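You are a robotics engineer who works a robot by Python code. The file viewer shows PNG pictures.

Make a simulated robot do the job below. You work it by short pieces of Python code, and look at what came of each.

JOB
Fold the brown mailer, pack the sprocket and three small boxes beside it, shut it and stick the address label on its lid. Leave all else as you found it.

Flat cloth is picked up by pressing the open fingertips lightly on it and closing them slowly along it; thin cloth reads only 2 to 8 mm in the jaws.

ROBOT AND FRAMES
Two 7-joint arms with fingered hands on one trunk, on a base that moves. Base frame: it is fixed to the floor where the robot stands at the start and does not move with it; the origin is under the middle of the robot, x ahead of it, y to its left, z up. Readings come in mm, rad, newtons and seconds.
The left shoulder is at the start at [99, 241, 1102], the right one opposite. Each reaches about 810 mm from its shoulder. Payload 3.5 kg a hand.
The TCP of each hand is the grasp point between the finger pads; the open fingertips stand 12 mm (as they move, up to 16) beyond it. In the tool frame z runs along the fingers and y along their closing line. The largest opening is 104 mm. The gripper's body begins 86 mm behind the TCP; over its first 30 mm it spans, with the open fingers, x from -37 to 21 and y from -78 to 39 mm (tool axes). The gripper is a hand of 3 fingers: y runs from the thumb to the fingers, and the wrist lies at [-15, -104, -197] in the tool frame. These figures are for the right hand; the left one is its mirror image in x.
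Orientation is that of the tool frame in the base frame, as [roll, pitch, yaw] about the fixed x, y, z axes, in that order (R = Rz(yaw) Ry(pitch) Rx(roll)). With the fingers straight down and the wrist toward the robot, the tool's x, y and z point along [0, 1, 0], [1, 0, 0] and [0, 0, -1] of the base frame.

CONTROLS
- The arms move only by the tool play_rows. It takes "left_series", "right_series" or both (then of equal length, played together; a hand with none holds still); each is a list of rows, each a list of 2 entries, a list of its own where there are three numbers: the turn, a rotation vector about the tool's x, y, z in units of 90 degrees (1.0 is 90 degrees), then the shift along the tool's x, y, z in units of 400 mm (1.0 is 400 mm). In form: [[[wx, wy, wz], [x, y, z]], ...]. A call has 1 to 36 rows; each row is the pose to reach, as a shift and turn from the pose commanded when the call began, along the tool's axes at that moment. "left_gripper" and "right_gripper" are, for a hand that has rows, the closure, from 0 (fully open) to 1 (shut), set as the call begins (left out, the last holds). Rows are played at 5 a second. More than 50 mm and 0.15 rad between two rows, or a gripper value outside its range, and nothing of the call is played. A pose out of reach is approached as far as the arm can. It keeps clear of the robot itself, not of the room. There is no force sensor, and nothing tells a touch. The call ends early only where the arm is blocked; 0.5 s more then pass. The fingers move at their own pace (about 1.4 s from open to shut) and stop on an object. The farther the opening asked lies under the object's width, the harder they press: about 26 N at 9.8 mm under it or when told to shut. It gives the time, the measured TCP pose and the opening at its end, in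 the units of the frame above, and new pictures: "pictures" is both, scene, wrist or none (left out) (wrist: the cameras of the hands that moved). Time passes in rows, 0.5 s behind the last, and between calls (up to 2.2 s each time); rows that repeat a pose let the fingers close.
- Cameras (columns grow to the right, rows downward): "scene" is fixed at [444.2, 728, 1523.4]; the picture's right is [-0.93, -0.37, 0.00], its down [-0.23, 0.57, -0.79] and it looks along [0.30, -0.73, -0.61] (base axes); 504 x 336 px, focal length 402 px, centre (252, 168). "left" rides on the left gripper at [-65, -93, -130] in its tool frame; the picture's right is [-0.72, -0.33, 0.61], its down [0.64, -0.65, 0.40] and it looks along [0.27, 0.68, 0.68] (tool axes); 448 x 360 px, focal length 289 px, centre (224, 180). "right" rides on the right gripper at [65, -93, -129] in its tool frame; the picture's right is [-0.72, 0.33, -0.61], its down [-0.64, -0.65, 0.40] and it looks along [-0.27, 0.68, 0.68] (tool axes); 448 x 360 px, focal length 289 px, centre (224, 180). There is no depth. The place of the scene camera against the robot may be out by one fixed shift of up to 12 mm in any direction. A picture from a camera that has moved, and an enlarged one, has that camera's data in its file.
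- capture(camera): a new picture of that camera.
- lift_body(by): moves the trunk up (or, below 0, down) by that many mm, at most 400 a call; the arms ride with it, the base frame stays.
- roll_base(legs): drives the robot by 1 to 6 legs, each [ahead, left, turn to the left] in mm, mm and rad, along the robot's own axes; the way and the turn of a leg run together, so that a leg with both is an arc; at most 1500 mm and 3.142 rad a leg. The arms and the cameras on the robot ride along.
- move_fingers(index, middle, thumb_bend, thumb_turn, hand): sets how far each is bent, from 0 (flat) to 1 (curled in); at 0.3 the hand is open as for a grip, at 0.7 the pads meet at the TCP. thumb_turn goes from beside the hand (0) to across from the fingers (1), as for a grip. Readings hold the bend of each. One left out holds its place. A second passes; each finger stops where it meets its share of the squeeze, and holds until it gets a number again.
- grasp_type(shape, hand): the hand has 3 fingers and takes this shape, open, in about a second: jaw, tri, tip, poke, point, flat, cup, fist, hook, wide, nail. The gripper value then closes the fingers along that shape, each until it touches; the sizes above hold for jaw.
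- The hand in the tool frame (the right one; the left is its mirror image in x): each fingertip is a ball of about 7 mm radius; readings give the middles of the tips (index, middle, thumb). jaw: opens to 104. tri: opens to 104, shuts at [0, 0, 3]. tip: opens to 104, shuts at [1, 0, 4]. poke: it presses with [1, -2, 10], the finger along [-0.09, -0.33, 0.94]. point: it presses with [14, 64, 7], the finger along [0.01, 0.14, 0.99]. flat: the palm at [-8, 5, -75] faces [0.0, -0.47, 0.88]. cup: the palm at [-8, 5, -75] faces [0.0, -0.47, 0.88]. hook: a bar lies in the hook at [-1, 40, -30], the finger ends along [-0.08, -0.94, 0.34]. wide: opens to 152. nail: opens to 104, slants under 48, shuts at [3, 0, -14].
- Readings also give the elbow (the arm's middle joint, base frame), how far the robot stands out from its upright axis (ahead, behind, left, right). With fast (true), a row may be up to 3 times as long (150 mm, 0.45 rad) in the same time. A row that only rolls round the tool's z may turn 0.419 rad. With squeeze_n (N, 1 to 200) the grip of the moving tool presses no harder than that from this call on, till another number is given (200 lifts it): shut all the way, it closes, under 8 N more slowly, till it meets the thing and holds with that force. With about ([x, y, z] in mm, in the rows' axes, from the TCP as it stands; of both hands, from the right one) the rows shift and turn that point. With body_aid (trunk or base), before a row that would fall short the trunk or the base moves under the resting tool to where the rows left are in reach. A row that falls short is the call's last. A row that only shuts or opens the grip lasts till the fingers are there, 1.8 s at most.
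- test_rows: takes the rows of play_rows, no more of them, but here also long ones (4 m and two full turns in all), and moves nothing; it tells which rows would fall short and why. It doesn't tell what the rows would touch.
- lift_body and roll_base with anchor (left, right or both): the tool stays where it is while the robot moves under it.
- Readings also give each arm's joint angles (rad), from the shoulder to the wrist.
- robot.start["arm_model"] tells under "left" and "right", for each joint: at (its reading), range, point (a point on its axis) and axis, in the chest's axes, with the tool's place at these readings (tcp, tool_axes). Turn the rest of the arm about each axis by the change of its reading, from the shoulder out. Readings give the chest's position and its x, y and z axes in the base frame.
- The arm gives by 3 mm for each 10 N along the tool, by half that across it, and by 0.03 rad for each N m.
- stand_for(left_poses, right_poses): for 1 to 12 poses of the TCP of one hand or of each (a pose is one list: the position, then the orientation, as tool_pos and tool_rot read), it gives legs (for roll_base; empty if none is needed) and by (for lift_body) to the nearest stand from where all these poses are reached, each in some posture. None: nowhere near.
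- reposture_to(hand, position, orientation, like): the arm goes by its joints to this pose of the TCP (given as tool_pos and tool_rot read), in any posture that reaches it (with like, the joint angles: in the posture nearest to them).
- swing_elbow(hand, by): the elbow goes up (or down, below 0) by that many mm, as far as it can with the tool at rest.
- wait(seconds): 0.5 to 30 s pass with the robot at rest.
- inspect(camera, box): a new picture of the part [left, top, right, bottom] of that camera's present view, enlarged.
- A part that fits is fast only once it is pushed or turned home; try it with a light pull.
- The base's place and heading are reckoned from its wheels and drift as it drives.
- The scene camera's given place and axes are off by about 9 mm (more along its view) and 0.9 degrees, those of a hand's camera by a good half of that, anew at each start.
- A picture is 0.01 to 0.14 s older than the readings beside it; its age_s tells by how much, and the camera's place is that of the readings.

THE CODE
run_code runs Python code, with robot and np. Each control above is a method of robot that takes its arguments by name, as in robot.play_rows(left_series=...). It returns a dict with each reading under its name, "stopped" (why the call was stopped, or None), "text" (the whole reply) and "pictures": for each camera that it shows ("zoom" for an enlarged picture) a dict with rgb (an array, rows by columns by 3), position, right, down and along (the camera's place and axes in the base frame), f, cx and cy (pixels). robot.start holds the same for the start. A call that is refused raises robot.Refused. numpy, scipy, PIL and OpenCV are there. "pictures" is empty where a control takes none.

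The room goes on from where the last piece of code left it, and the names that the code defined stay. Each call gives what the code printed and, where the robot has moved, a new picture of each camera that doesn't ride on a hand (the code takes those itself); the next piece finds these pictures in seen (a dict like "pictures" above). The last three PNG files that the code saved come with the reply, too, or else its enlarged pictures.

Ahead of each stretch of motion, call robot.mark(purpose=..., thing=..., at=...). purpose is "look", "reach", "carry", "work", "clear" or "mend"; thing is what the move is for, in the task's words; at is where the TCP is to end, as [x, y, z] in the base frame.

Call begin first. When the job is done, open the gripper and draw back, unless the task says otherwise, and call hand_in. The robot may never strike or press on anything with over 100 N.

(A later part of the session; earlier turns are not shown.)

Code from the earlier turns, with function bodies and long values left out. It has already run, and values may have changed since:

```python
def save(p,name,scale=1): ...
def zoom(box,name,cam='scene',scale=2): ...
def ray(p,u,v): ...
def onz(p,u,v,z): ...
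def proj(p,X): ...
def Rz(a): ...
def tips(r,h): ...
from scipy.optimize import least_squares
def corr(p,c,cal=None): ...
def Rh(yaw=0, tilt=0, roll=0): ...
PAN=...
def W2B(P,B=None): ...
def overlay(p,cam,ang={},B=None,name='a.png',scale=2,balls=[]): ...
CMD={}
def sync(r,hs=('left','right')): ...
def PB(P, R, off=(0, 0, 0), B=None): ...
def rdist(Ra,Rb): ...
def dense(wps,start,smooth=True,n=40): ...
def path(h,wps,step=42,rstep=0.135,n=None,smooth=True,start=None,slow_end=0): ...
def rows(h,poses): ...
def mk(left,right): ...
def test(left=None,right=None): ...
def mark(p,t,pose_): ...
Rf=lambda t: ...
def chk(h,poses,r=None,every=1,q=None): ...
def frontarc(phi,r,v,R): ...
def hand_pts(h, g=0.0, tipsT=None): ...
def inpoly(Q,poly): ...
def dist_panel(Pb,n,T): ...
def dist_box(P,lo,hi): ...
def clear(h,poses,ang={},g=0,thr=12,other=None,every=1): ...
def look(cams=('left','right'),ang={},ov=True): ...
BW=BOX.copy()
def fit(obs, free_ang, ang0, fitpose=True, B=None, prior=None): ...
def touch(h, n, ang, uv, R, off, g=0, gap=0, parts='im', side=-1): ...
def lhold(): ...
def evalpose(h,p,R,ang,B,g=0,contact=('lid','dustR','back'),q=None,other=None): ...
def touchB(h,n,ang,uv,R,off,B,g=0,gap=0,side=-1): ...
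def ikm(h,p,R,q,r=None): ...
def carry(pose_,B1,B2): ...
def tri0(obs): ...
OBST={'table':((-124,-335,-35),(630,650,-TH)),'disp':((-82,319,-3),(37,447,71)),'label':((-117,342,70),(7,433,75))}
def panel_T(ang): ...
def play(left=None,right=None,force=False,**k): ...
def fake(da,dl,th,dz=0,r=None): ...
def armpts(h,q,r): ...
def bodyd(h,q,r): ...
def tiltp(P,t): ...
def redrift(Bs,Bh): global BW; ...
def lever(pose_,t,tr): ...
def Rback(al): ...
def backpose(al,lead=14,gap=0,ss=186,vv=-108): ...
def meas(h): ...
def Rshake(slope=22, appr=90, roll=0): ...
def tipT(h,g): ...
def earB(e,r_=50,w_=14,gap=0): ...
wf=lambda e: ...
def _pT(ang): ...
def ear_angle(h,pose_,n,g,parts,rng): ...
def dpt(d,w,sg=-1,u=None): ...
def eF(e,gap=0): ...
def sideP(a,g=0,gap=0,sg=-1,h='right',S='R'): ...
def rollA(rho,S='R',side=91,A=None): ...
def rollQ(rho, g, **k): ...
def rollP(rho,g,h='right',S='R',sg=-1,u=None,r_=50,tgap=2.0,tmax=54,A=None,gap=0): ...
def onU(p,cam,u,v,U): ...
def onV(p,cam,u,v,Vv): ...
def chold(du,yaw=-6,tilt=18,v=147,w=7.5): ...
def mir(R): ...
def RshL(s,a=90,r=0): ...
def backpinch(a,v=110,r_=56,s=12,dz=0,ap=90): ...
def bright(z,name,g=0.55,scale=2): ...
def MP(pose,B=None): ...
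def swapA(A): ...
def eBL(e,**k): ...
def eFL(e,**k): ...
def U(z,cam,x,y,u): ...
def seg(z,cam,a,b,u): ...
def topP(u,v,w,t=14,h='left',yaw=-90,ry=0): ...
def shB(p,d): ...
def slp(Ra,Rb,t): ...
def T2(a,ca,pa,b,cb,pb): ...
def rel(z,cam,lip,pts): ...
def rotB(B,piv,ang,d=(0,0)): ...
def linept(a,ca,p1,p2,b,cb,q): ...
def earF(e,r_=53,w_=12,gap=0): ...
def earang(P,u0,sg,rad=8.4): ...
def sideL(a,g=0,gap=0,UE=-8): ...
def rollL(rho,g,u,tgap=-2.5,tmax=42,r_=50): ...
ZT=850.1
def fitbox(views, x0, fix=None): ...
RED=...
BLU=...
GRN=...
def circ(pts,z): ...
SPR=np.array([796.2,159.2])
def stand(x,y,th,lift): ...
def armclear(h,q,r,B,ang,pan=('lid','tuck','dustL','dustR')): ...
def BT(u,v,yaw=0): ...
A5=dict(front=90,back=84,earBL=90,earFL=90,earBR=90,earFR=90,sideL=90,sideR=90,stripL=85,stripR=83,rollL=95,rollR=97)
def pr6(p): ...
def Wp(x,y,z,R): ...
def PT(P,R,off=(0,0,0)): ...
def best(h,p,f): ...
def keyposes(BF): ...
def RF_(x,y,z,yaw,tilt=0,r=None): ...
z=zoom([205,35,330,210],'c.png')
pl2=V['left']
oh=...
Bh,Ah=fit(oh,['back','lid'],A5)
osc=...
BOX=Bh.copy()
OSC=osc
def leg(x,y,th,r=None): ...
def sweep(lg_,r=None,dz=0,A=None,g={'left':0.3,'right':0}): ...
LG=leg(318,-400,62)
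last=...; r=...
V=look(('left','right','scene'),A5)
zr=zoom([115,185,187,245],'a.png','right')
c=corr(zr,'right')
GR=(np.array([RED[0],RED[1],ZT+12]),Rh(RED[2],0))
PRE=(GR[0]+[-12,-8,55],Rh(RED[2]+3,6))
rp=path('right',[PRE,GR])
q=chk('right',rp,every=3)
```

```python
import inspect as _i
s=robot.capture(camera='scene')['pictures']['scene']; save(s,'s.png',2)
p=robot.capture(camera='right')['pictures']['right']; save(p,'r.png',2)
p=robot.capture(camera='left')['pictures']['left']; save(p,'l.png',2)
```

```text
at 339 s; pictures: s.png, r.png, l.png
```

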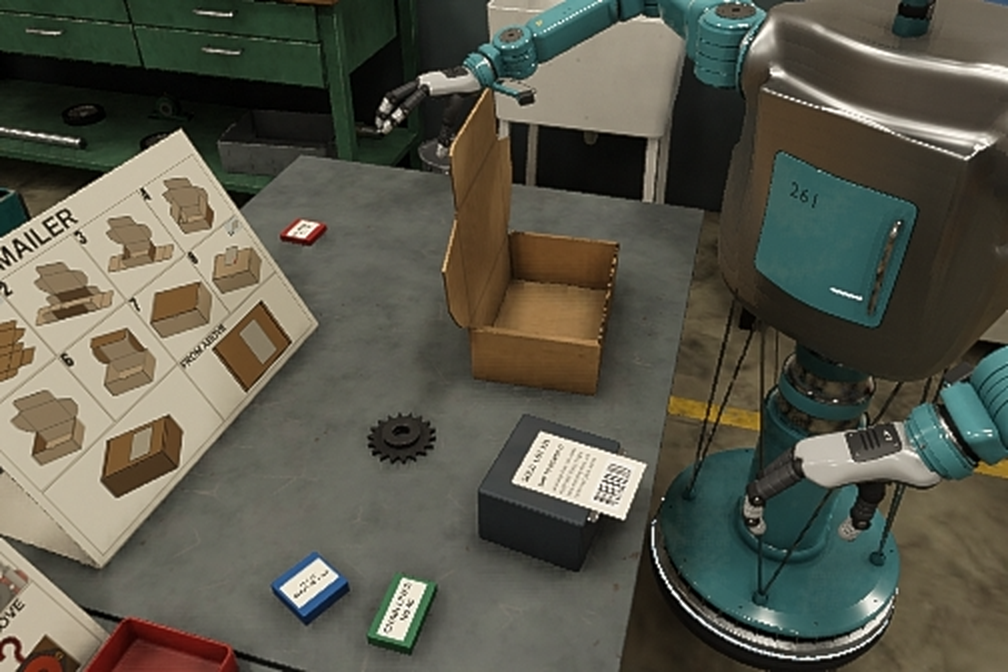

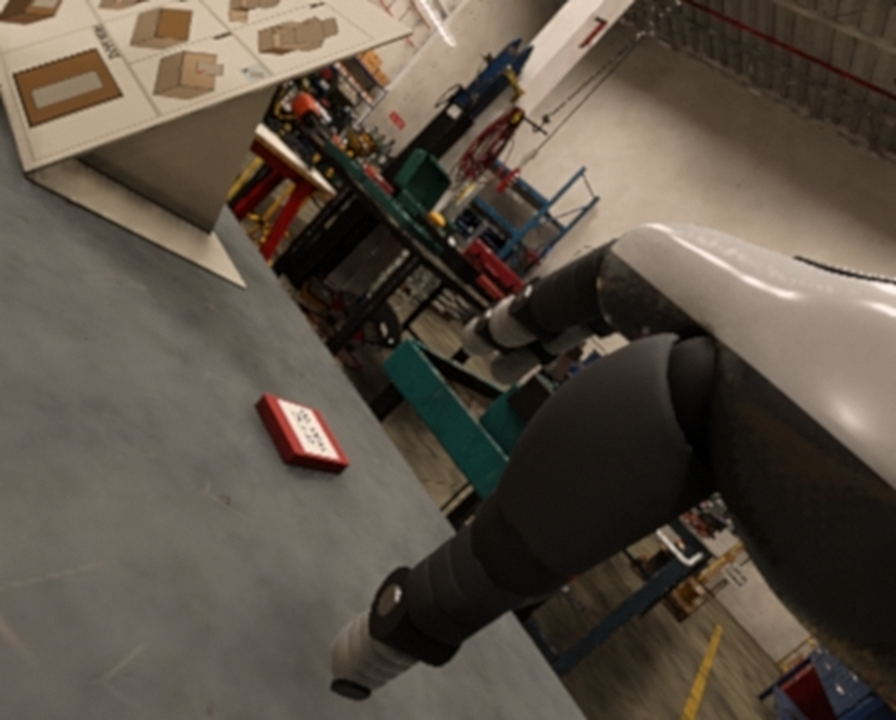

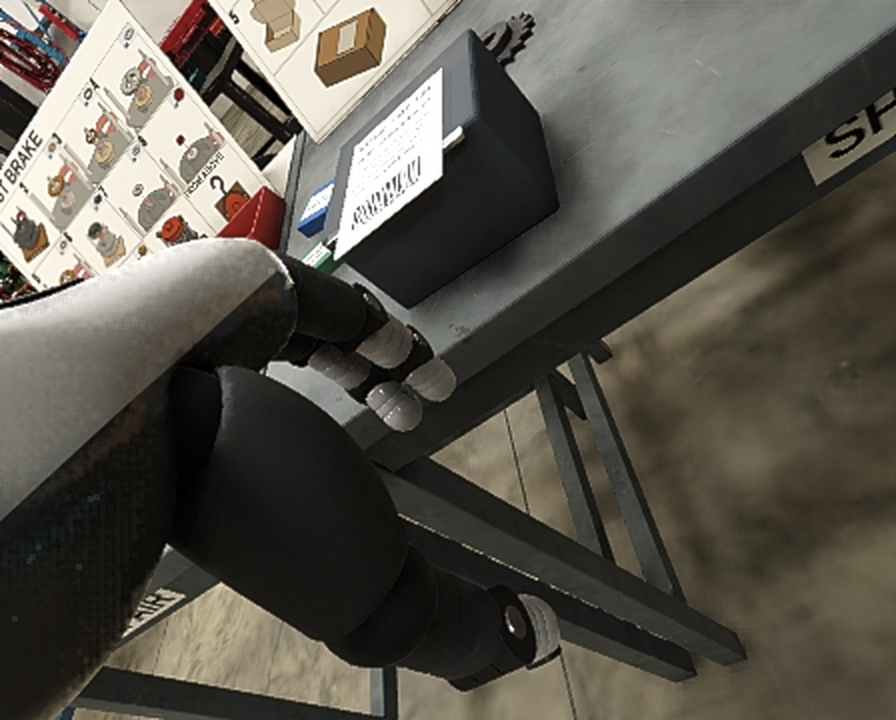

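```python
vw=[(224,141,-1,1,1),(549,246,1,1,1),(737,569,1,-1,1),(409,496,-1,-1,1),(159,214,-1,1,0),(341,569,-1,-1,0),(672,635,1,-1,0)]
print(RED,PRE,GR)
R2=fitbox([(zr,'right',vw)],RED,fix=RED[3:]); print(R2)
R3=fitbox([(zr,'right',vw)],RED); print(R3)
```

```text
[1152.   -189.71    2.39   52.94   53.35   11.14] (array([1140.  , -197.71,  917.1 ]), array([[-0.09,  0.99,  0.1 ],
       [ 1.  ,  0.09,  0.01],
       [ 0.  ,  0.1 , -0.99]])) (array([1152.  , -189.71,  862.1 ]), array([[-0.04,  1.  ,  0.  ],
       [ 1.  ,  0.04,  0.  ],
       [ 0.  ,  0.  , -1.  ]]))
[1151.1 -195.8    2.1   52.9   53.3   11.1] res 0.76
[1151.13 -195.75    2.09   52.94   53.35   11.14]
[1151.  -195.9    2.3   52.4   52.2   11.1] res 0.19
[1150.96 -195.95    2.26   52.39   52.18   11.11]
at 339 s; pictures: none, as the robot has not moved
```

```python
for h in ('left','right'):
    p,R=meas(h) if True else None
    print(h,(tips(last,h)-p)@R, last[h+'_opening'])
print(last['text'])
```

```text
left [[ -6.2  43.5   3.6]
 [ 11.   42.9   3.7]
 [ -0.3 -43.6   3.1]] 71.5
right [[  6.6  59.8   2.8]
 [-11.2  59.    3.8]
 [  0.2 -59.9   1.2]] 101.1
clock: 338.9
left_tool_pos: [362.1, 173.2, 916.0]
left_tool_rot: [3.003, -0.001, 1.854]
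left_opening: 71.5
left_shape: jaw
left_bend: [0.42, 0.42, 0.43, 0.99]
left_fingertips: [[-6.2, 43.5, 3.6], [11.0, 42.9, 3.7], [-0.3, -43.6, 3.1]]
left_joint angles: [2.368, 0.96, -2.578, 1.944, -1.3, 0.236, 3.032]
left_elbow: [12.7, 48.5, 1235.7]
right_tool_pos: [1028.8, -350.7, 970.5]
right_tool_rot: [2.533, 0.003, 2.469]
right_opening: 101.1
right_shape: jaw
right_bend: [0.3, 0.3, 0.32, 0.99]
right_fingertips: [[6.6, 59.8, 2.8], [-11.2, 59.0, 3.8], [0.2, -59.9, 1.2]]
right_joint angles: [1.634, 2.183, -1.791, 1.974, -0.188, 0.031, 1.681]
right_elbow: [724.0, -698.7, 1161.0]
trunk travel left (down, up): [-250.0, 504.0]
robot x, y, heading: [316.1, -392.8, 1.071]
stands out: [585.0, 240.0, 557.0, 634.0]
chest position: [343.6, -341.4, 1153.8]
chest axes: [[0.4729, 0.8637, -0.1744], [-0.8771, 0.4803, -0.0001], [0.0837, 0.153, 0.9847]]
at 339 s; pictures: none, as the robot has not moved
```

```python
RED=np.array([1151.3,-194,2.2,52.6,52.6,11.1])
GR=(np.array([RED[0],RED[1],ZT+11.5]),Rh(RED[2],0)); PRE=(GR[0]+[-10,-8,50],Rh(RED[2]+3,6))
mark('reach','small red box',GR)
ps=path('right',[PRE]); r=play(right=ps,rg=0.2,pictures='wrist')
p=r['pictures']['right']; save(p,'r.png',2)
c=corr(p,'right'); print([proj(c,np.array([RED[0],RED[1],ZT])+Rz(RED[2])@[sx*26.3,sy*26.3,11]).round() for sx in(-1,1) for sy in (-1,1)])
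```

```text
right n 8 tcpB [ 408.73 -176.02   58.4 ] errB [-2.13 -1.16 -0.4 ] rot err 0.010 open 82.5 tipsB [[458.7, -173.9, 58.7], [457.3, -190.3, 58.7], [360.3, -171.4, 50.7]] q [1.127, 1.166, -0.826, 1.264, 0.67, -1.246, 1.059]
[array([188., 288.]), array([130., 241.]), array([213., 234.]), array([166., 193.])]
at 341 s; pictures: scene, r.png
```

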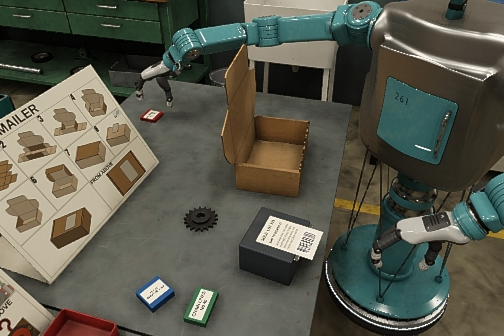

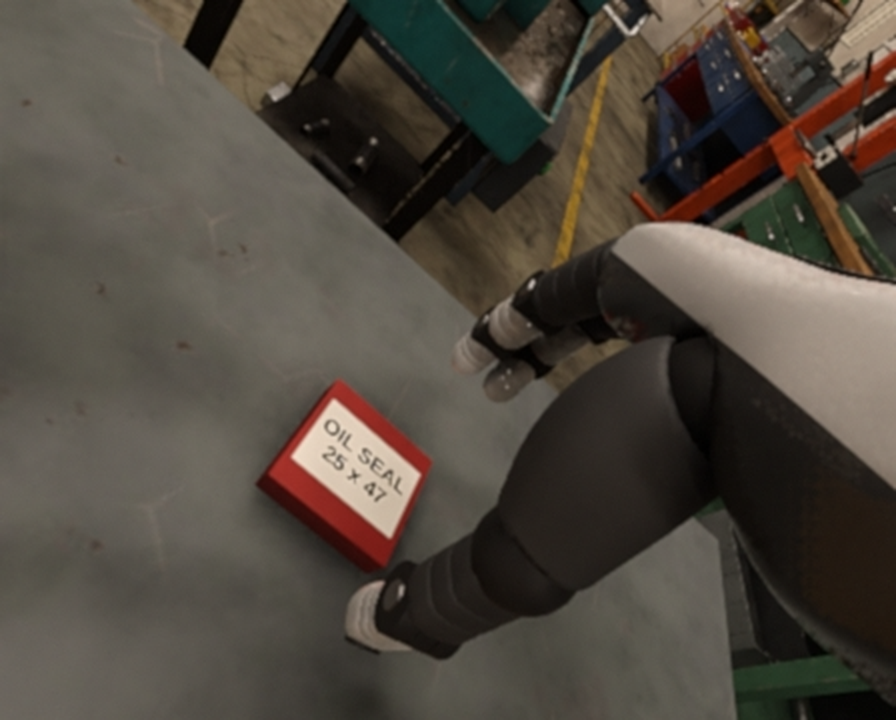

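```python
z=zoom([110,170,240,300],'z.png','right'); print(z['rgb'].shape)
c=corr(z,'right'); print([((sx,sy,t),(2*proj(c,np.array([RED[0],RED[1],ZT])+Rz(RED[2])@[sx*26.3,sy*26.3,11*t])).round().tolist()) for t in (1,0) for sx in(-1,1) for sy in (-1,1)])
```

```text
(360, 448, 3)
[((-1, -1, 1), [523.0, 652.0]), ((-1, 1, 1), [199.0, 394.0]), ((1, -1, 1), [660.0, 354.0]), ((1, 1, 1), [399.0, 126.0]), ((-1, -1, 0), [475.0, 672.0]), ((-1, 1, 0), [159.0, 424.0]), ((1, -1, 0), [616.0, 380.0]), ((1, 1, 0), [361.0, 159.0])]
at 341 s; pictures: z.png
```

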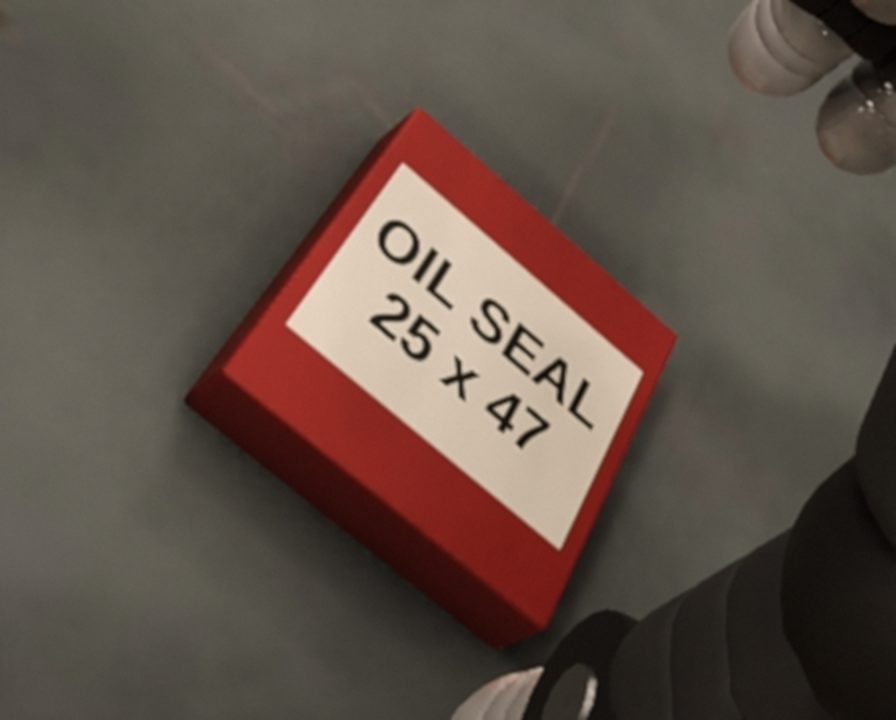

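```python
vw2=[(224,371,-1,1,1),(419,107,1,1,1),(677,336,1,-1,1),(545,630,-1,-1,1),(185,401,-1,1,0),(499,650,-1,-1,0)]
R4=fitbox([(z,'right',vw2)],RED,fix=RED[3:]);R5=fitbox([(z,'right',vw2)],RED)
# with free table height using both views
def f(x):
    r=[]
    for zz,pts in ((zr,vw),(z,vw2)):
        c=corr(zz,'right')
        for px,py,sx,sy,t in pts:
            X=np.array([x[0],x[1],x[6]])+Rz(x[2])@np.array([sx*x[3]/2,sy*x[4]/2,t*x[5]]); o,d=ray(c,px/2,py/2); e=(X-o)-d*((X-o)@d); r+=[e@c['right'],e@c['down']]
    return r
s=least_squares(f,np.r_[RED,ZT]); print(s.x,np.abs(s.fun).max())
```

```text
[1156.  -194.9    2.3   52.6   52.6   11.1] res 0.65
[1156.4 -195.     2.2   53.6   53.4   10.7] res 0.15
[1154.44 -194.23    2.26   52.54   52.84   11.65  849.19] 1.874014220437367
at 341 s; pictures: none, as the robot has not moved
```

```python
RED=np.array([1154,-194.5,2.2,52.6,52.8,11.3])
GR=(np.array([RED[0]+1,RED[1]+2.5+1,ZT+11.5]),Rh(RED[2],0))
mark('reach','small red box',GR)
ps=path('right',[(GR[0]+[0,0,18],GR[1]),GR],slow_end=20); r=play(right=ps)
print(tips(r,'right')-[0,0,ZT])
r=play(right=[GR],rg=1,squeeze_n=10,pictures='wrist'); print(tips(r,'right')-[0,0,ZT]); save(r['pictures']['right'],'r.png',2)
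```

```text
right n 2 tcpB [ 425.87 -168.41    8.9 ] errB [-0.36 -2.07  0.1 ] rot err 0.006 open 82.5 tipsB [[475.6, -168.9, 4.1], [473.3, -185.2, 4.2], [377.2, -161.2, 6.2]] q [1.182, 0.995, -0.827, 0.927, 0.677, -1.178, 0.948]
[[1204.1  -185.1     6.84]
 [1204.64 -201.6     6.89]
 [1105.79 -194.27    8.88]]
right n 1 tcpB [ 426.05 -167.94    9.  ] errB [-0.17 -1.59  0.2 ] rot err 0.004 open 49.9 tipsB [[458.5, -165.9, 5.4], [456.9, -183.0, 5.4], [393.7, -163.4, 6.6]] q [1.182, 0.995, -0.827, 0.93, 0.675, -1.176, 0.951]
[[1186.73 -185.14    8.07]
 [1188.1  -202.2     8.1 ]
 [1122.41 -193.57    9.25]]
at 344 s; pictures: scene, r.png
```

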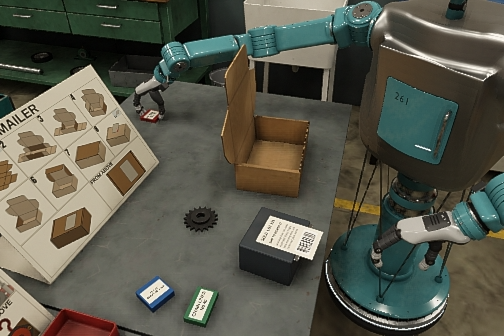

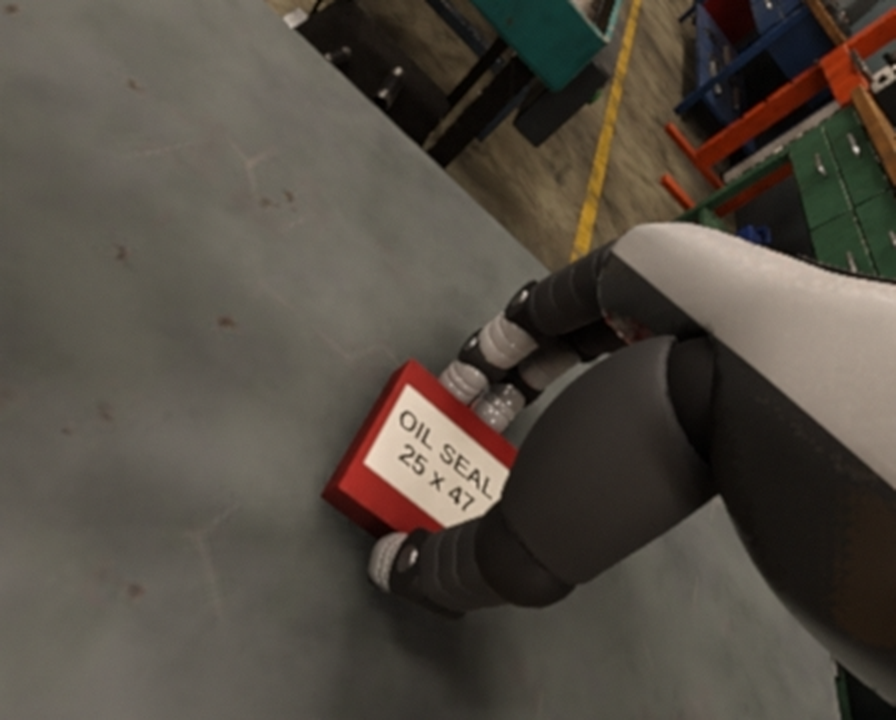

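```python
hand_red=(np.array([1154.6,-194.3,ZT])-meas('right')[0])@meas('right')[1]; print('red bottom centre in tool',hand_red)
for yw in (82,75,70):
    PL=PB((36,-52,11.5),Rh(yw,0)); 
    clear('right',[PL,shB(PL,(0,0,50)),shB(PL,(0,0,100))],A5,g=0.4,thr=20)
    m,bd,q=best('right',PL,last); print(yw,m,bd,q,armclear('right',q,last,BOX,A5))
PL=PB((36,-52,11.5),Rh(82,0))
wps=[(GR[0]+[-8,-8,45],GR[1]),PB((250,-290,110),Rh(20,12)),PB((70,-275,130),Rh(55,8)),PB((15,-150,125),Rh(76,0)),PB((28,-58,105),Rh(82,0))]
ps=path('right',wps); test(right=ps); clear('right',ps,A5,g=0.5,thr=40)
q=last['right_joint angles']
for i,p_ in enumerate(ps):
    q,m=ikm('right',*p_,q,last); print(i,np.round(W2B(p_[0])),np.round(q,2),round(m,2),round(armclear('right',q,last,BOX,A5)),bodyd('right',q,last))
```

```text
red bottom centre in tool [-1.73 -0.55 11.69]
r 0 ['base/m 1', 'back/m 13', 'lid/wrist 12', 'dustR/wrist 9', 'earBR/t 14', 'sideR/t 18', 'stripR/t 14', 'rollR/t 12', 'table/m 3']
r 1 ['back/m 17', 'lid/m 17', 'dustR/wrist 17', 'earBR/t 15', 'sideR/t 18', 'stripR/t 14', 'rollR/t 12']
82 0.22962505337987782 475.8066765422346 [ 1.2   1.37 -1.31  2.28  0.99 -0.85  0.53] -1.7762743064419482
r 0 ['base/m 1', 'back/m 7', 'lid/m 10', 'dustR/wrist 19', 'earBR/t 15', 'sideR/t 19', 'stripR/t 15', 'rollR/t 13', 'table/m 3']
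r 1 ['back/m 12', 'lid/m 11', 'earBR/t 16', 'sideR/t 19', 'stripR/t 15', 'rollR/t 13']
r 2 ['lid/m 17']
75 0.19087134757678026 463.1743920920228 [ 1.16  1.35 -1.28  2.32  0.87 -0.92  0.72] 8.372756233498137
r 0 ['base/m 1', 'back/m 3', 'lid/m 8', 'earBR/t 16', 'sideR/t 20', 'stripR/t 16', 'rollR/t 14', 'table/m 3']
r 1 ['back/m 9', 'lid/m 7', 'earBR/t 17', 'stripR/t 16', 'rollR/t 14']
r 2 ['lid/m 13']
70 0.16646659571309996 454.403049992988 [ 1.11  1.34 -1.23  2.35  0.8  -0.99  0.84] 15.555815712020163
TEST 0 17 right hand would fall short: row 11, 12, 13, 14, 15, 16, 17 (row 11: joint 2, 4 at its end (1 is at the shoulder); short by 29.0 mm and 0.105 rad; another posture of the arm reaches the last pose; with body_aid the robot looks for a place from which the rows are in reach)
right fingertips at the last pose, as now bent (base frame): [[737.0, -122.0, 954.0], [754.0, -121.0, 954.0], [745.0, -186.0, 955.0]]
r 12 ['dustR/m 25']
r 13 ['dustR/m 37']
r 14 ['lid/m 40', 'earBR/m 40', 'sideR/m 37', 'stripR/m 34', 'rollR/m 36']
r 15 ['lid/m 36', 'earBR/t 39', 'sideR/t 30', 'stripR/t 29', 'rollR/t 32']
r 16 ['back/m 38', 'lid/m 30', 'tuck/wrist 32', 'dustR/wrist 35', 'earBR/t 31', 'sideR/t 29', 'stripR/t 25', 'rollR/t 25']
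0 [ 419. -171.   49.] [ 1.23  1.05 -0.83  1.03  0.7  -1.28  0.95] 0.73 81 543.8617960332749
1 [ 396. -192.   72.] [ 1.12  1.24 -0.81  1.32  0.79 -1.26  0.98] 0.75 106 550.5745870140574
2 [ 368. -219.   84.] [ 0.98  1.46 -0.8   1.56  0.89 -1.15  1.05] 0.86 120 553.2713006193501
3 [ 337. -245.   93.] [ 0.87  1.69 -0.84  1.76  0.96 -0.97  1.14] 0.75 119 548.5931896388901
4 [ 304. -269.  100.] [ 0.84  1.9  -0.95  1.93  0.94 -0.78  1.23] 0.58 123 534.9890453284168
5 [ 268. -287.  107.] [ 0.91  2.07 -1.1   2.1   0.85 -0.63  1.3 ] 0.41 135 517.9438501873607
6 [ 230. -290.  113.] [ 0.97  2.18 -1.19  2.22  0.82 -0.52  1.25] 0.29 149 503.3751994558078
7 [ 190. -288.  119.] [ 0.98  2.29 -1.22  2.32  0.89 -0.4   1.12] 0.19 163 486.34930527497033
8 [ 149. -285.  124.] [ 0.96  2.4  -1.24  2.42  0.98 -0.28  0.97] 0.09 177 466.7662090164191
9 [ 109. -280.  128.] [ 0.83  2.53 -1.23  2.48  1.14 -0.07  0.77] -1 191 440.138646591086
10 [  74. -276.  130.] [ 0.95  2.54 -1.28  2.48 -0.86  0.2   2.65] -1 201 441.8993629749455
11 [  45. -256.  130.] [ 0.81  2.54 -1.17  2.48 -0.4   0.24  2.2 ] -1 189 436.9953361306887
12 [  26. -219.  128.] [ 0.54  2.54 -0.93  2.48  0.07  0.2   1.82] -1 154 431.1741848957157
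13 [  16. -179.  127.] [ 0.34  2.54 -0.66  2.48  0.18  0.15  1.84] -1 120 431.0126231761101
14 [  16. -138.  124.] [ 0.18  2.54 -0.42  2.48  0.03  0.06  2.07] -1 98 434.08757911919844
15 [ 22. -97. 116.] [ 0.03  2.53 -0.25  2.48  0.2  -0.07  1.95] 0.03 79 438.12561758164435
16 [ 28. -58. 105.] [-0.14  2.53 -0.08  2.37  0.37 -0.09  1.81] 0.04 41 450.4412116192787
at 344 s; pictures: scene
```

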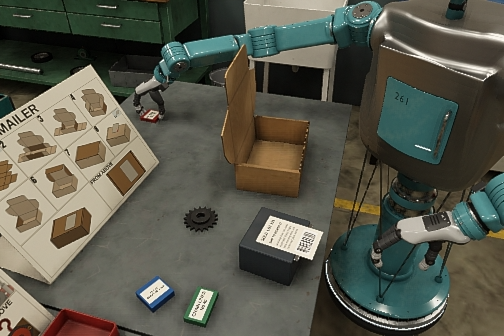

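```python
PLr=PB((36,-52,11.5),Rh(82,0))
mark('carry','small red box',PLr)
wps=[(GR[0]+[-8,-8,45],GR[1]),PB((260,-275,105),Rh(40,8))]
ps=path('right',wps); test(right=ps)
r=play(right=ps,pictures='wrist'); save(r['pictures']['right'],'r.png',2)
lg_=leg(225,-45,4); print(lg_); sweep(lg_,dz=120,g={'left':0.3,'right':0.5})
```

```text
TEST 0 8 every row is in reach
right fingertips at the last pose, as now bent (base frame): [[1026.0, -299.0, 958.0], [1039.0, -310.0, 958.0], [989.0, -352.0, 950.0]]
right n 8 tcpB [ 260.69 -278.1   104.4 ] errB [ 0.69 -3.1  -0.6 ] rot err 0.003 open 48.2 tipsB [[281.2, -253.7, 105.4], [291.4, -266.0, 104.3], [236.0, -298.4, 97.3]] q [0.887, 2.082, -1.119, 1.955, 1.597, -0.356, 0.295]
[116.05060236703603, 356.6696483372709, -1.0011868299202267]
[ 316. -393.] [('l', [362.0, 173.0, 1036.0], 147, 505), ('r', [1010.0, -326.0, 1078.0], 178, 240)]
[ 286. -357.] [('l', [402.0, 199.0, 1036.0], 121, 475), ('r', [983.0, -377.0, 1078.0], 186, 256)]
[ 261. -317.] [('l', [446.0, 220.0, 1036.0], 105, 444), ('r', [949.0, -425.0, 1078.0], 198, 277)]
[ 241. -275.] [('l', [491.0, 235.0, 1036.0], 103, 412), ('r', [910.0, -467.0, 1078.0], 213, 300)]
[ 226. -231.] [('l', [538.0, 244.0, 1036.0], 94, 380), ('r', [867.0, -505.0, 1078.0], 214, 327)]
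[ 217. -185.] [('l', [586.0, 247.0, 1036.0], 94, 347), ('r', [818.0, -537.0, 1078.0], 216, 355)]
[ 214. -138.] [('l', [634.0, 245.0, 1036.0], 93, 314), ('r', [766.0, -562.0, 1078.0], 220, 384)]
[217. -91.] [('l', [681.0, 236.0, 1036.0], 94, 283), ('r', [712.0, -581.0, 1078.0], 222, 414)]
[225. -45.] [('l', [727.0, 221.0, 1036.0], 91, 253), ('r', [655.0, -593.0, 1078.0], 223, 443)]
at 346 s; pictures: scene, r.png
```

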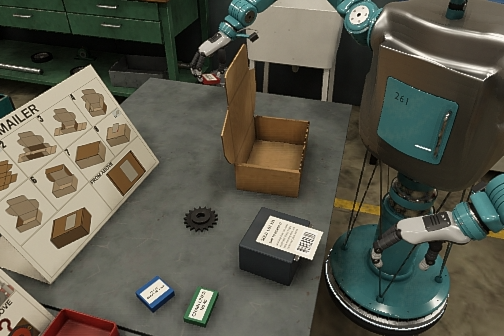

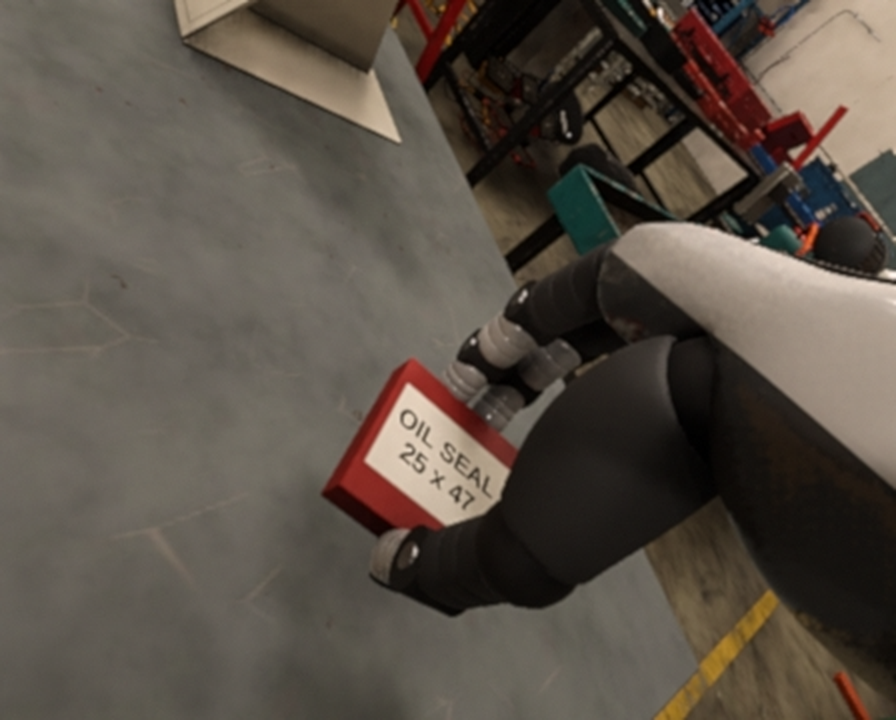

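```python
L,Rr=keyposes(BOX)
for st in ((225,-45,4,170),(240,-60,6,170),(235,-30,4,170)):
    f=stand(*st); print(st)
    print(' L',{k:round(float(best('left',p,f)[0]),2) for k,p in L.items()})
    print(' R',{k:round(float(best('right',p,f)[0]),2) for k,p in Rr.items()})
print(W2B([225,-45,0],BW),BW)
```

```text
(225, -45, 4, 170)
 L {'spr': 0.87, 'blu': 0.97, 'grn': 0.69, 'pS': 0.58, 'pB': 0.34, 'pG': 0.67, 'sup': 0.85, 'flap2': 0.63, 'hold': 0.37, 'lab': 0.51, 'labP': 0.26}
 R {'pR': 0.85, 'flap': 0.95, 'hold': 0.31, 'tuck': 0.38, 'tuck2': 0.22, 'cl': 0.2, 'cl2': 0.15, 'press': 0.94}
(240, -60, 6, 170)
 L {'spr': 0.89, 'blu': 0.96, 'grn': 0.67, 'pS': 0.61, 'pB': 0.37, 'pG': 0.69, 'sup': 0.83, 'flap2': 0.6, 'hold': 0.39, 'lab': 0.5, 'labP': 0.3}
 R {'pR': 0.9, 'flap': 0.95, 'hold': 0.27, 'tuck': 0.3, 'tuck2': 0.15, 'cl': 0.14, 'cl2': 0.11, 'press': 0.87}
(235, -30, 4, 170)
 L {'spr': 0.86, 'blu': 1.09, 'grn': 0.74, 'pS': 0.57, 'pB': 0.31, 'pG': 0.64, 'sup': 0.81, 'flap2': 0.6, 'hold': 0.32, 'lab': 0.48, 'labP': 0.21}
 R {'pR': 0.86, 'flap': 0.91, 'hold': 0.27, 'tuck': 0.32, 'tuck2': 0.16, 'cl': 0.15, 'cl2': 0.11, 'press': 0.91}
[-424.76  176.23 -852.8 ] [ 664.64 -179.9     5.47  852.8 ]
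at 346 s; pictures: none, as the robot has not moved
```

```python
mark('carry','small red box',PLr)
r=robot.lift_body(by=120); last=r; sync(r); print(r['stopped'],r['left_tool_pos'],r['right_tool_pos'],r['right_opening'],r['chest position'])
lg_=leg(225,-45,4); sweep(lg_,g={'left':0.3,'right':0.5})
```

```text
None [361.9, 172.7, 1034.4] [1009.3, -327.5, 1076.9] 48.2 [327.6, -371.8, 1273.3]
[ 316. -393.] [('l', [362.0, 173.0, 1034.0], 146, 507), ('r', [1009.0, -328.0, 1077.0], 178, 240)]
[ 286. -357.] [('l', [402.0, 199.0, 1034.0], 120, 477), ('r', [982.0, -379.0, 1077.0], 187, 256)]
[ 261. -317.] [('l', [445.0, 219.0, 1034.0], 104, 446), ('r', [949.0, -426.0, 1077.0], 199, 276)]
[ 241. -275.] [('l', [491.0, 234.0, 1034.0], 102, 414), ('r', [910.0, -468.0, 1077.0], 212, 300)]
[ 226. -231.] [('l', [538.0, 244.0, 1034.0], 92, 381), ('r', [866.0, -506.0, 1077.0], 213, 326)]
[ 217. -185.] [('l', [585.0, 247.0, 1034.0], 92, 348), ('r', [817.0, -538.0, 1077.0], 216, 354)]
[ 214. -138.] [('l', [633.0, 244.0, 1034.0], 92, 316), ('r', [765.0, -563.0, 1077.0], 219, 383)]
[217. -91.] [('l', [680.0, 236.0, 1034.0], 92, 284), ('r', [710.0, -582.0, 1077.0], 222, 413)]
[225. -45.] [('l', [726.0, 221.0, 1034.0], 91, 255), ('r', [654.0, -594.0, 1077.0], 222, 442)]
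at 348 s; pictures: scene
```

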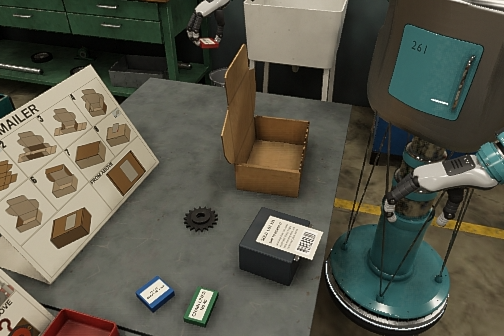

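```python
r=robot.roll_base(legs=[lg_]); last=r; sync(r); print(r['text'])
S0=robot.capture(camera='scene')['pictures']['scene']
o=look(('left','right'),A5)
```

```text
clock: 350.8
left_tool_pos: [726.3, 214.6, 1035.0]
left_tool_rot: [3.003, -0.003, 0.86]
left_opening: 71.5
left_shape: jaw
left_bend: [0.42, 0.42, 0.43, 0.99]
left_fingertips: [[-6.2, 43.5, 3.6], [11.0, 42.9, 3.7], [-0.3, -43.6, 3.1]]
left_joint angles: [2.21, 0.862, -2.557, 1.791, -0.902, 0.227, 2.676]
left_elbow: [426.1, 420.8, 1361.2]
right_tool_pos: [660.0, -600.6, 1076.8]
right_tool_rot: [3.002, -0.004, 1.444]
right_opening: 48.1
right_shape: jaw
right_bend: [0.52, 0.52, 0.51, 1.0]
right_fingertips: [[5.5, 31.2, 3.5], [-10.5, 31.0, 4.5], [0.3, -32.7, 2.5]]
right_joint angles: [0.702, 1.974, -0.988, 1.876, 1.517, -0.412, 0.382]
right_elbow: [267.4, -581.6, 1359.0]
trunk travel left (down, up): [-367.0, 387.0]
robot x, y, heading: [225.0, -54.0, 0.075]
stands out: [584.0, 240.0, 536.0, 618.0]
chest position: [251.9, -54.6, 1272.7]
chest axes: [[0.9939, 0.0766, -0.0797], [-0.0768, 0.997, 0.0004], [0.0795, 0.0057, 0.9968]]
at 351 s; pictures: scene, a.png, b.png
```

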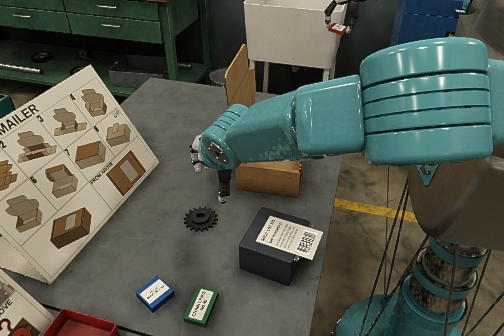

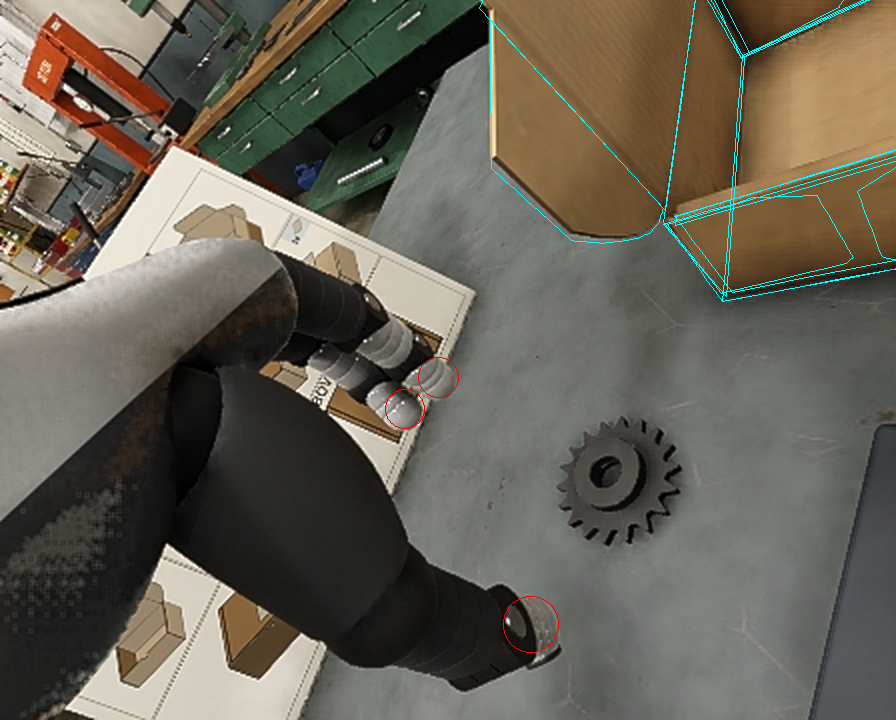

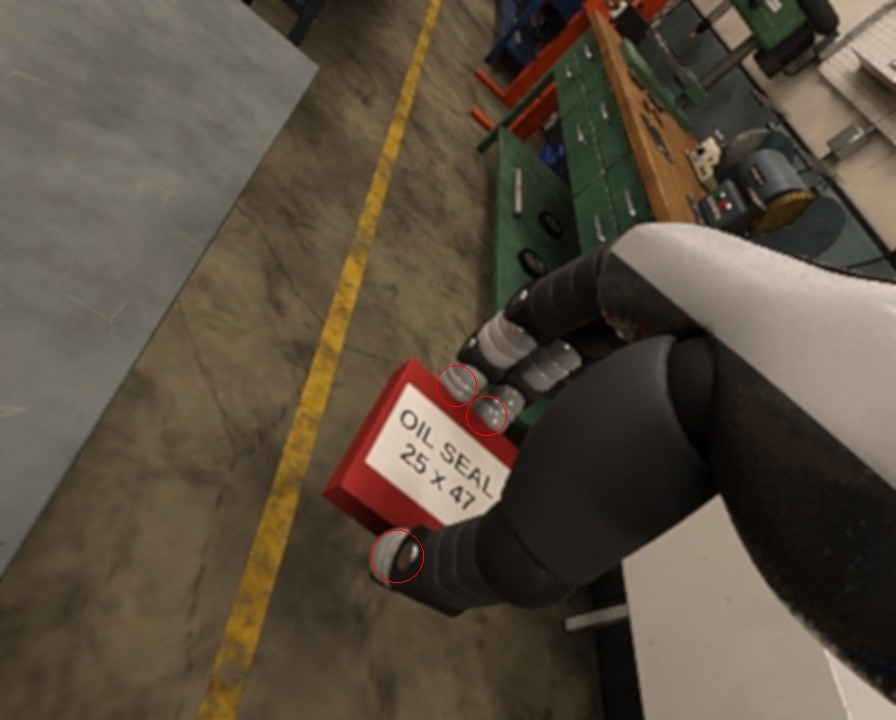

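```python
zb=zoom([224,0,448,180],'z1.png','left'); bright(zb,'z1.png',0.7)
zs=zoom([265,200,355,280],'z2.png','left'); bright(zs,'z2.png',0.6)
overlay(zb,'left',A5,name='z3.png')
```

```text
at 351 s; pictures: z1.png, z2.png, z3.png
```

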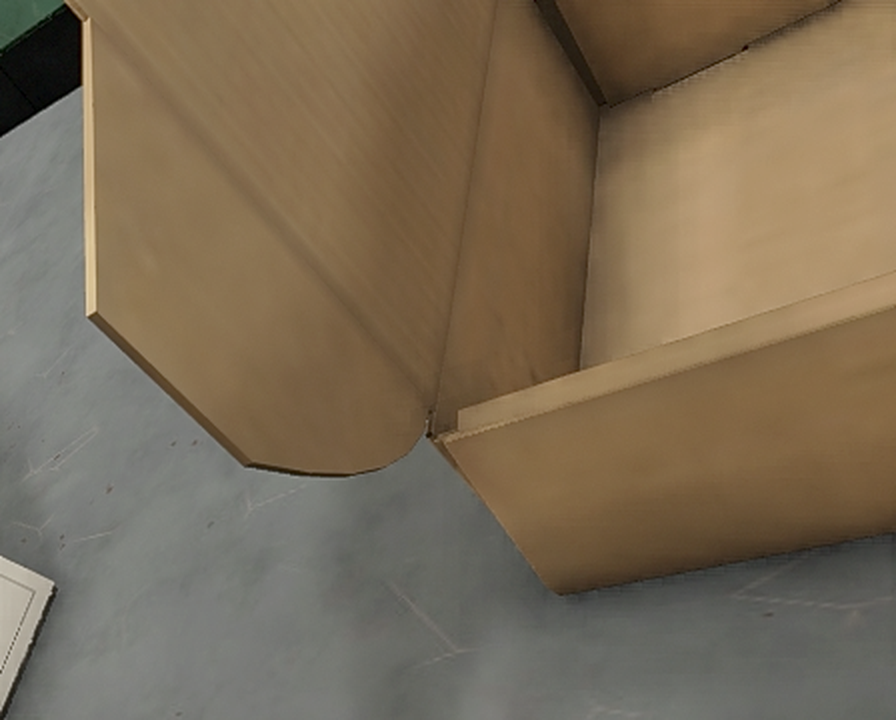

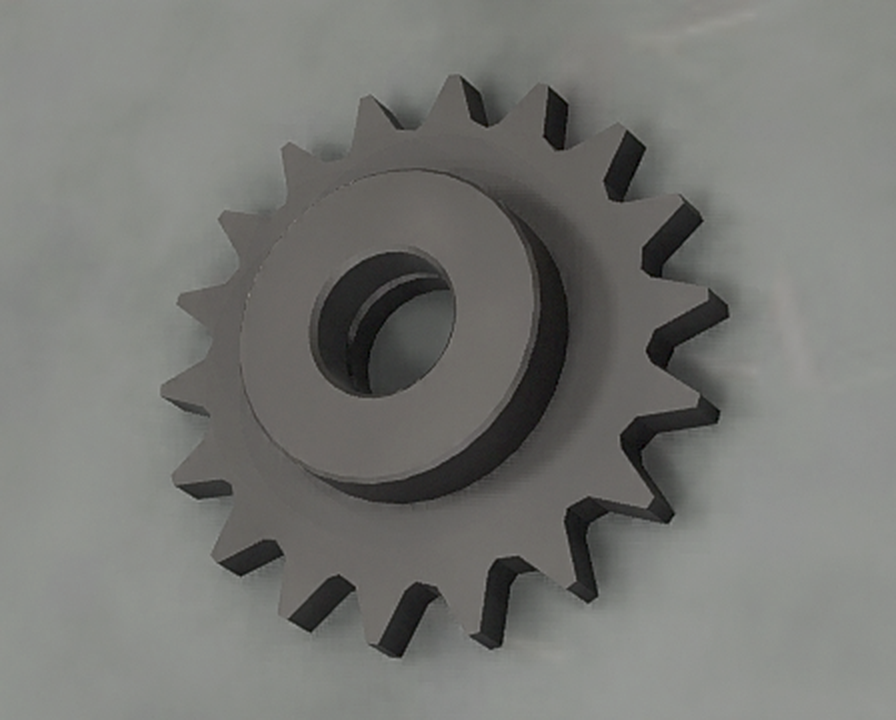

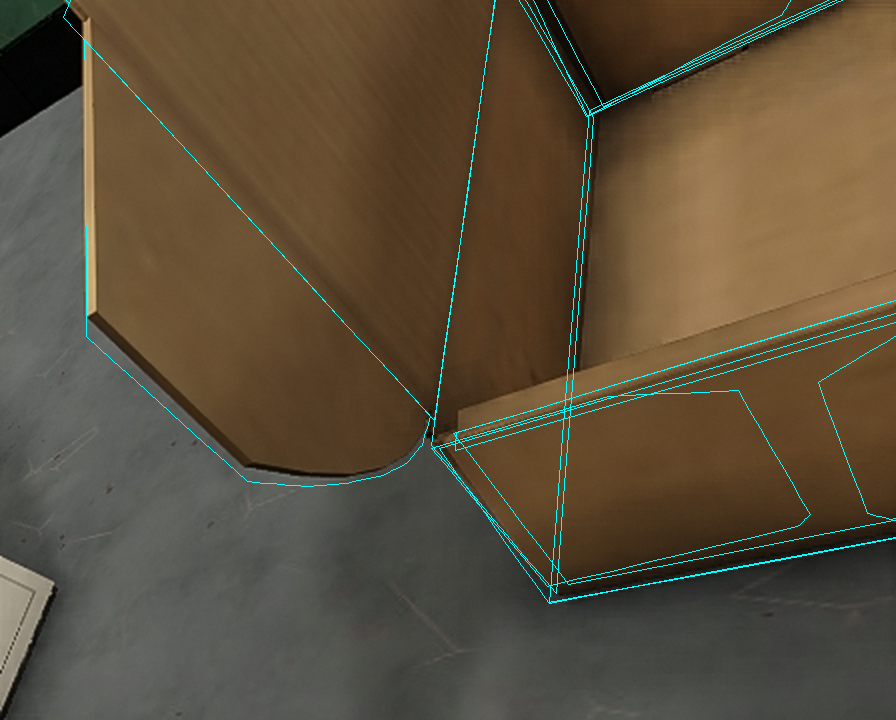

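```python
obs=[(zb,'left',97,315,'dustL',(271,175)),(zb,'left',247,462,'dustL',(218.5,175)),(zb,'left',92,18,'dustL',(295,106)),
(zb,'left',560,595,'base',(77.5,121,-2.7)),(zb,'left',896,532,'base',[(77.5,121,-2.7),(-77.5,121,-2.7)]),
(zb,'left',600,108,'base',[(75.2,110,0),(75.2,-110,0)]),(zb,'left',581,368,'base',[(75.2,110,0),(75.2,-110,0)]),(zb,'left',608,106,'base',[(75,-110,0),(-75,-110,0)]),(zb,'left',840,3,'base',[(75,-110,0),(-75,-110,0)])]
Bh,Ah=fit(obs,['back','lid'],A5); print(Bh-BOX)
def circ(z,cam,pts,h):
    c=corr(z,cam); P=np.array([onz(c,x/2,y/2,ZT+h)[:2] for x,y in pts]); s=least_squares(lambda x:np.linalg.norm(P-x[:2],axis=1)-x[2],np.r_[P.mean(0),20]); return s.x,np.abs(s.fun).max()
teeth=[(456,75),(541,84),(617,124),(679,195),(708,289),(700,402),(653,503),(572,587),(472,636),(371,643),(282,616),(213,556),(173,479),(161,391),(179,296),(221,214),(286,145),(366,96)]
hub=[(412,168),(538,300),(362,483),(240,340),(502,412),(287,218),(490,199)]
for h in (5,6,7): print('teeth',h,circ(zs,'left',teeth,h))
for h in (13,14.5,16,17): print('hub',h,circ(zs,'left',hub,h))
for h in (0,): print('bottom',circ(zs,'left',[(727,313),(719,416),(672,519),(594,600),(496,648),(395,657),(305,631),(236,575),(701,217),(643,144)],h))
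print(SPR)
```

```text
B [ 704.99 -105.93    9.68  852.8 ] in table frame [47.23 69.79  0.  ] 4.209123199700369 {'back': 82.1, 'lid': 2.8} res [-0.4   0.02  0.3   0.22  0.6   0.56 -0.19  0.11  0.05 -0.2   0.12 -0.06  1.04]
[-1.75 -6.62 -0.08  0.  ]
teeth 5 (array([796.88, 155.4 ,  39.91]), np.float64(0.19749182960502765))
teeth 6 (array([796.22, 155.67,  39.78]), np.float64(0.1968359474325112))
teeth 7 (array([795.56, 155.93,  39.65]), np.float64(0.19618006517949738))
hub 13 (array([797.78, 155.17,  22.01]), np.float64(0.7834034007721158))
hub 14.5 (array([796.76, 155.58,  21.9 ]), np.float64(0.7793942903646744))
hub 16 (array([795.74, 155.99,  21.79]), np.float64(0.7753851804270049))
hub 17 (array([795.06, 156.26,  21.71]), np.float64(0.7727124400919259))
bottom (array([796.74, 155.52,  40.02]), np.float64(0.14037029794300793))
[796.2 159.2]
at 351 s; pictures: none, as the robot has not moved
```

```python
Bs=np.array([706,-101.6,9.5,852.8]); Bn=Bs+[-0.2,-4,0,0]
redrift(Bs,Bn); BOX=np.array([705.2,-105.8,9.65,852.8]); A5.update(back=84,lid=0.3)
BLU[:2]+=[-0.2,-4]; GRN[:2]+=[-0.2,-4]; SPR=np.array([796.7,155.5]); print(BW,BLU,GRN)
PLr=PB((38,-50,11.2),Rh(83,0))
wps=[PB((-5,-330,165),Rh(75,4)),PB((15,-140,125),Rh(80,0)),PB((28,-54,105),Rh(82,0)),PB((33,-51,55),Rh(83,0))]
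psR=path('right',wps); test(right=psR); clear('right',psR,A5,g=0.5,thr=25)
q=last['right_joint angles']
for i,p_ in enumerate(psR):
    q,m=ikm('right',*p_,q,last); print(i,np.round(W2B(p_[0])),np.round(q,2),round(m,2),round(armclear('right',q,last,BOX,A5)))
for yw in (-10,-25,-40,0,10):
    GS=Wp(*SPR,ZT+16,Rh(yw,0)); print(yw,best('left',GS,last)); clear('left',[GS,shB(GS,(0,0,50)),shB(GS,(0,0,100))],A5,g=0.3,thr=30)
```

```text
[ 664.44 -183.9     5.47  852.8 ] [782.2  368.6  -20.47  51.16  51.16  14.75] [688.35 359.69   5.55  41.53  69.07  12.95]
TEST 0 20 every row is in reach
right fingertips at the last pose, as now bent (base frame): [[740.0, -120.0, 904.0], [757.0, -119.0, 904.0], [749.0, -184.0, 905.0]]
r 18 ['stripR/t 24', 'rollR/t 23']
r 19 ['back/m 24', 'lid/wrist 20', 'dustR/wrist 20', 'earBR/t 18', 'sideR/t 22', 'stripR/t 17', 'rollR/t 16']
0 [-113. -481.  221.] [ 0.78  1.89 -1.    1.78  1.76 -0.47 -0.  ] 0.67 439
1 [ -98. -479.  218.] [ 0.88  1.8  -1.03  1.68  1.91 -0.58 -0.29] 0.77 436
2 [ -85. -473.  214.] [ 0.96  1.72 -1.05  1.58  2.   -0.69 -0.51] 0.85 431
3 [ -72. -465.  210.] [ 1.    1.63 -1.05  1.49  2.07 -0.79 -0.68] 0.8 424
4 [ -60. -454.  205.] [ 1.02  1.55 -1.02  1.4   2.1  -0.9  -0.83] 0.77 413
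5 [ -49. -441.  200.] [ 1.01  1.46 -0.96  1.32  2.09 -1.01 -0.95] 0.77 401
6 [ -39. -426.  195.] [ 1.01  1.37 -0.9   1.25  2.07 -1.13 -1.05] 0.8 386
7 [ -30. -410.  189.] [ 1.02  1.28 -0.85  1.18  2.02 -1.25 -1.14] 0.76 368
8 [ -22. -391.  183.] [ 1.04  1.19 -0.82  1.12  1.98 -1.35 -1.23] 0.65 348
9 [ -15. -371.  177.] [ 1.08  1.11 -0.81  1.06  1.94 -1.45 -1.31] 0.56 326
10 [  -9. -351.  171.] [ 1.12  1.04 -0.83  1.01  1.91 -1.52 -1.4 ] 0.48 302
11 [  -5. -328.  164.] [ 1.15  0.97 -0.87  0.98  1.9  -1.58 -1.47] 0.43 276
12 [   0. -288.  155.] [ 1.12  0.96 -0.89  1.13  1.89 -1.5  -1.37] 0.51 235
13 [   4. -247.  147.] [ 1.1   0.94 -0.91  1.25  1.86 -1.43 -1.28] 0.58 197
14 [   7. -206.  139.] [ 1.09  0.89 -0.94  1.33  1.81 -1.37 -1.18] 0.63 161
15 [  12. -165.  130.] [ 1.09  0.83 -0.98  1.39  1.76 -1.33 -1.1 ] 0.68 128
16 [  17. -125.  122.] [ 1.1   0.76 -1.02  1.41  1.71 -1.29 -1.03] 0.72 100
17 [ 23. -84. 116.] [ 1.12  0.67 -1.05  1.4   1.66 -1.26 -0.96] 0.75 66
18 [ 29. -52.  97.] [ 1.11  0.59 -1.08  1.35  1.62 -1.22 -0.96] 0.78 35
19 [ 33. -51.  55.] [ 1.05  0.54 -1.09  1.24  1.61 -1.18 -1.07] 0.82 19
-10 (np.float64(0.8811415211199728), np.float64(437.4236692254258), array([ 0.86,  0.48, -0.96,  1.35,  0.58, -0.97,  0.49]))
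l 0 ['table/m 5']
-25 (np.float64(0.9147468418716285), np.float64(448.063924551403), array([ 0.91,  0.51, -1.01,  1.27,  0.87, -0.87,  0.1 ]))
l 0 ['table/m 5']
-40 (np.float64(0.8986053549042221), np.float64(449.71341919711625), array([ 0.95,  0.5 , -1.  ,  1.14,  1.17, -0.86, -0.36]))
l 0 ['table/m 5']
0 (np.float64(0.8382893407038103), np.float64(426.84366565292805), array([ 0.83,  0.44, -0.92,  1.37,  0.42, -1.07,  0.69]))
l 0 ['table/m 5']
10 (np.float64(0.783823861511779), np.float64(414.56011045595415), array([ 0.8 ,  0.38, -0.88,  1.37,  0.29, -1.18,  0.86]))
l 0 ['table/m 5']
at 351 s; pictures: scene
```

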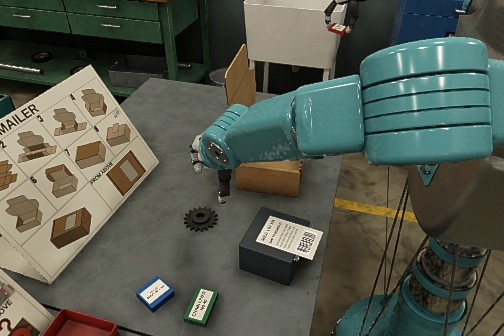

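```python
PLr=PB((37,-51,11.7),Rh(84,0))
mark('carry','small red box',PLr)
wps=[PB((-5,-300,160),Rh(72,4)),PB((15,-140,125),Rh(80,0)),PB((28,-54,105),Rh(82,0)),PB((34,-51,55),Rh(83,0)),PLr]
psR=path('right',wps,slow_end=40); clear('right',psR,A5,g=0.5,thr=14)
r=play(right=psR,pictures='wrist'); overlay(r['pictures']['right'],'right',A5,name='r.png')
```

```text
r 19 ['lid/wrist 13', 'dustR/wrist 10', 'rollR/t 14']
r 20 ['base/m 1', 'lid/wrist 11', 'dustR/wrist 5', 'rollR/t 14', 'table/m 4']
right n 21 tcpB [ 37.11 -49.62  10.8 ] errB [ 0.11  1.38 -0.9 ] rot err 0.006 open 48.1 tipsB [[35.1, -18.0, 7.3], [51.0, -20.0, 6.3], [33.2, -82.1, 8.3]] q [1.037, 0.471, -1.148, 1.073, 1.655, -1.121, -1.215]
at 355 s; pictures: scene, r.png
```

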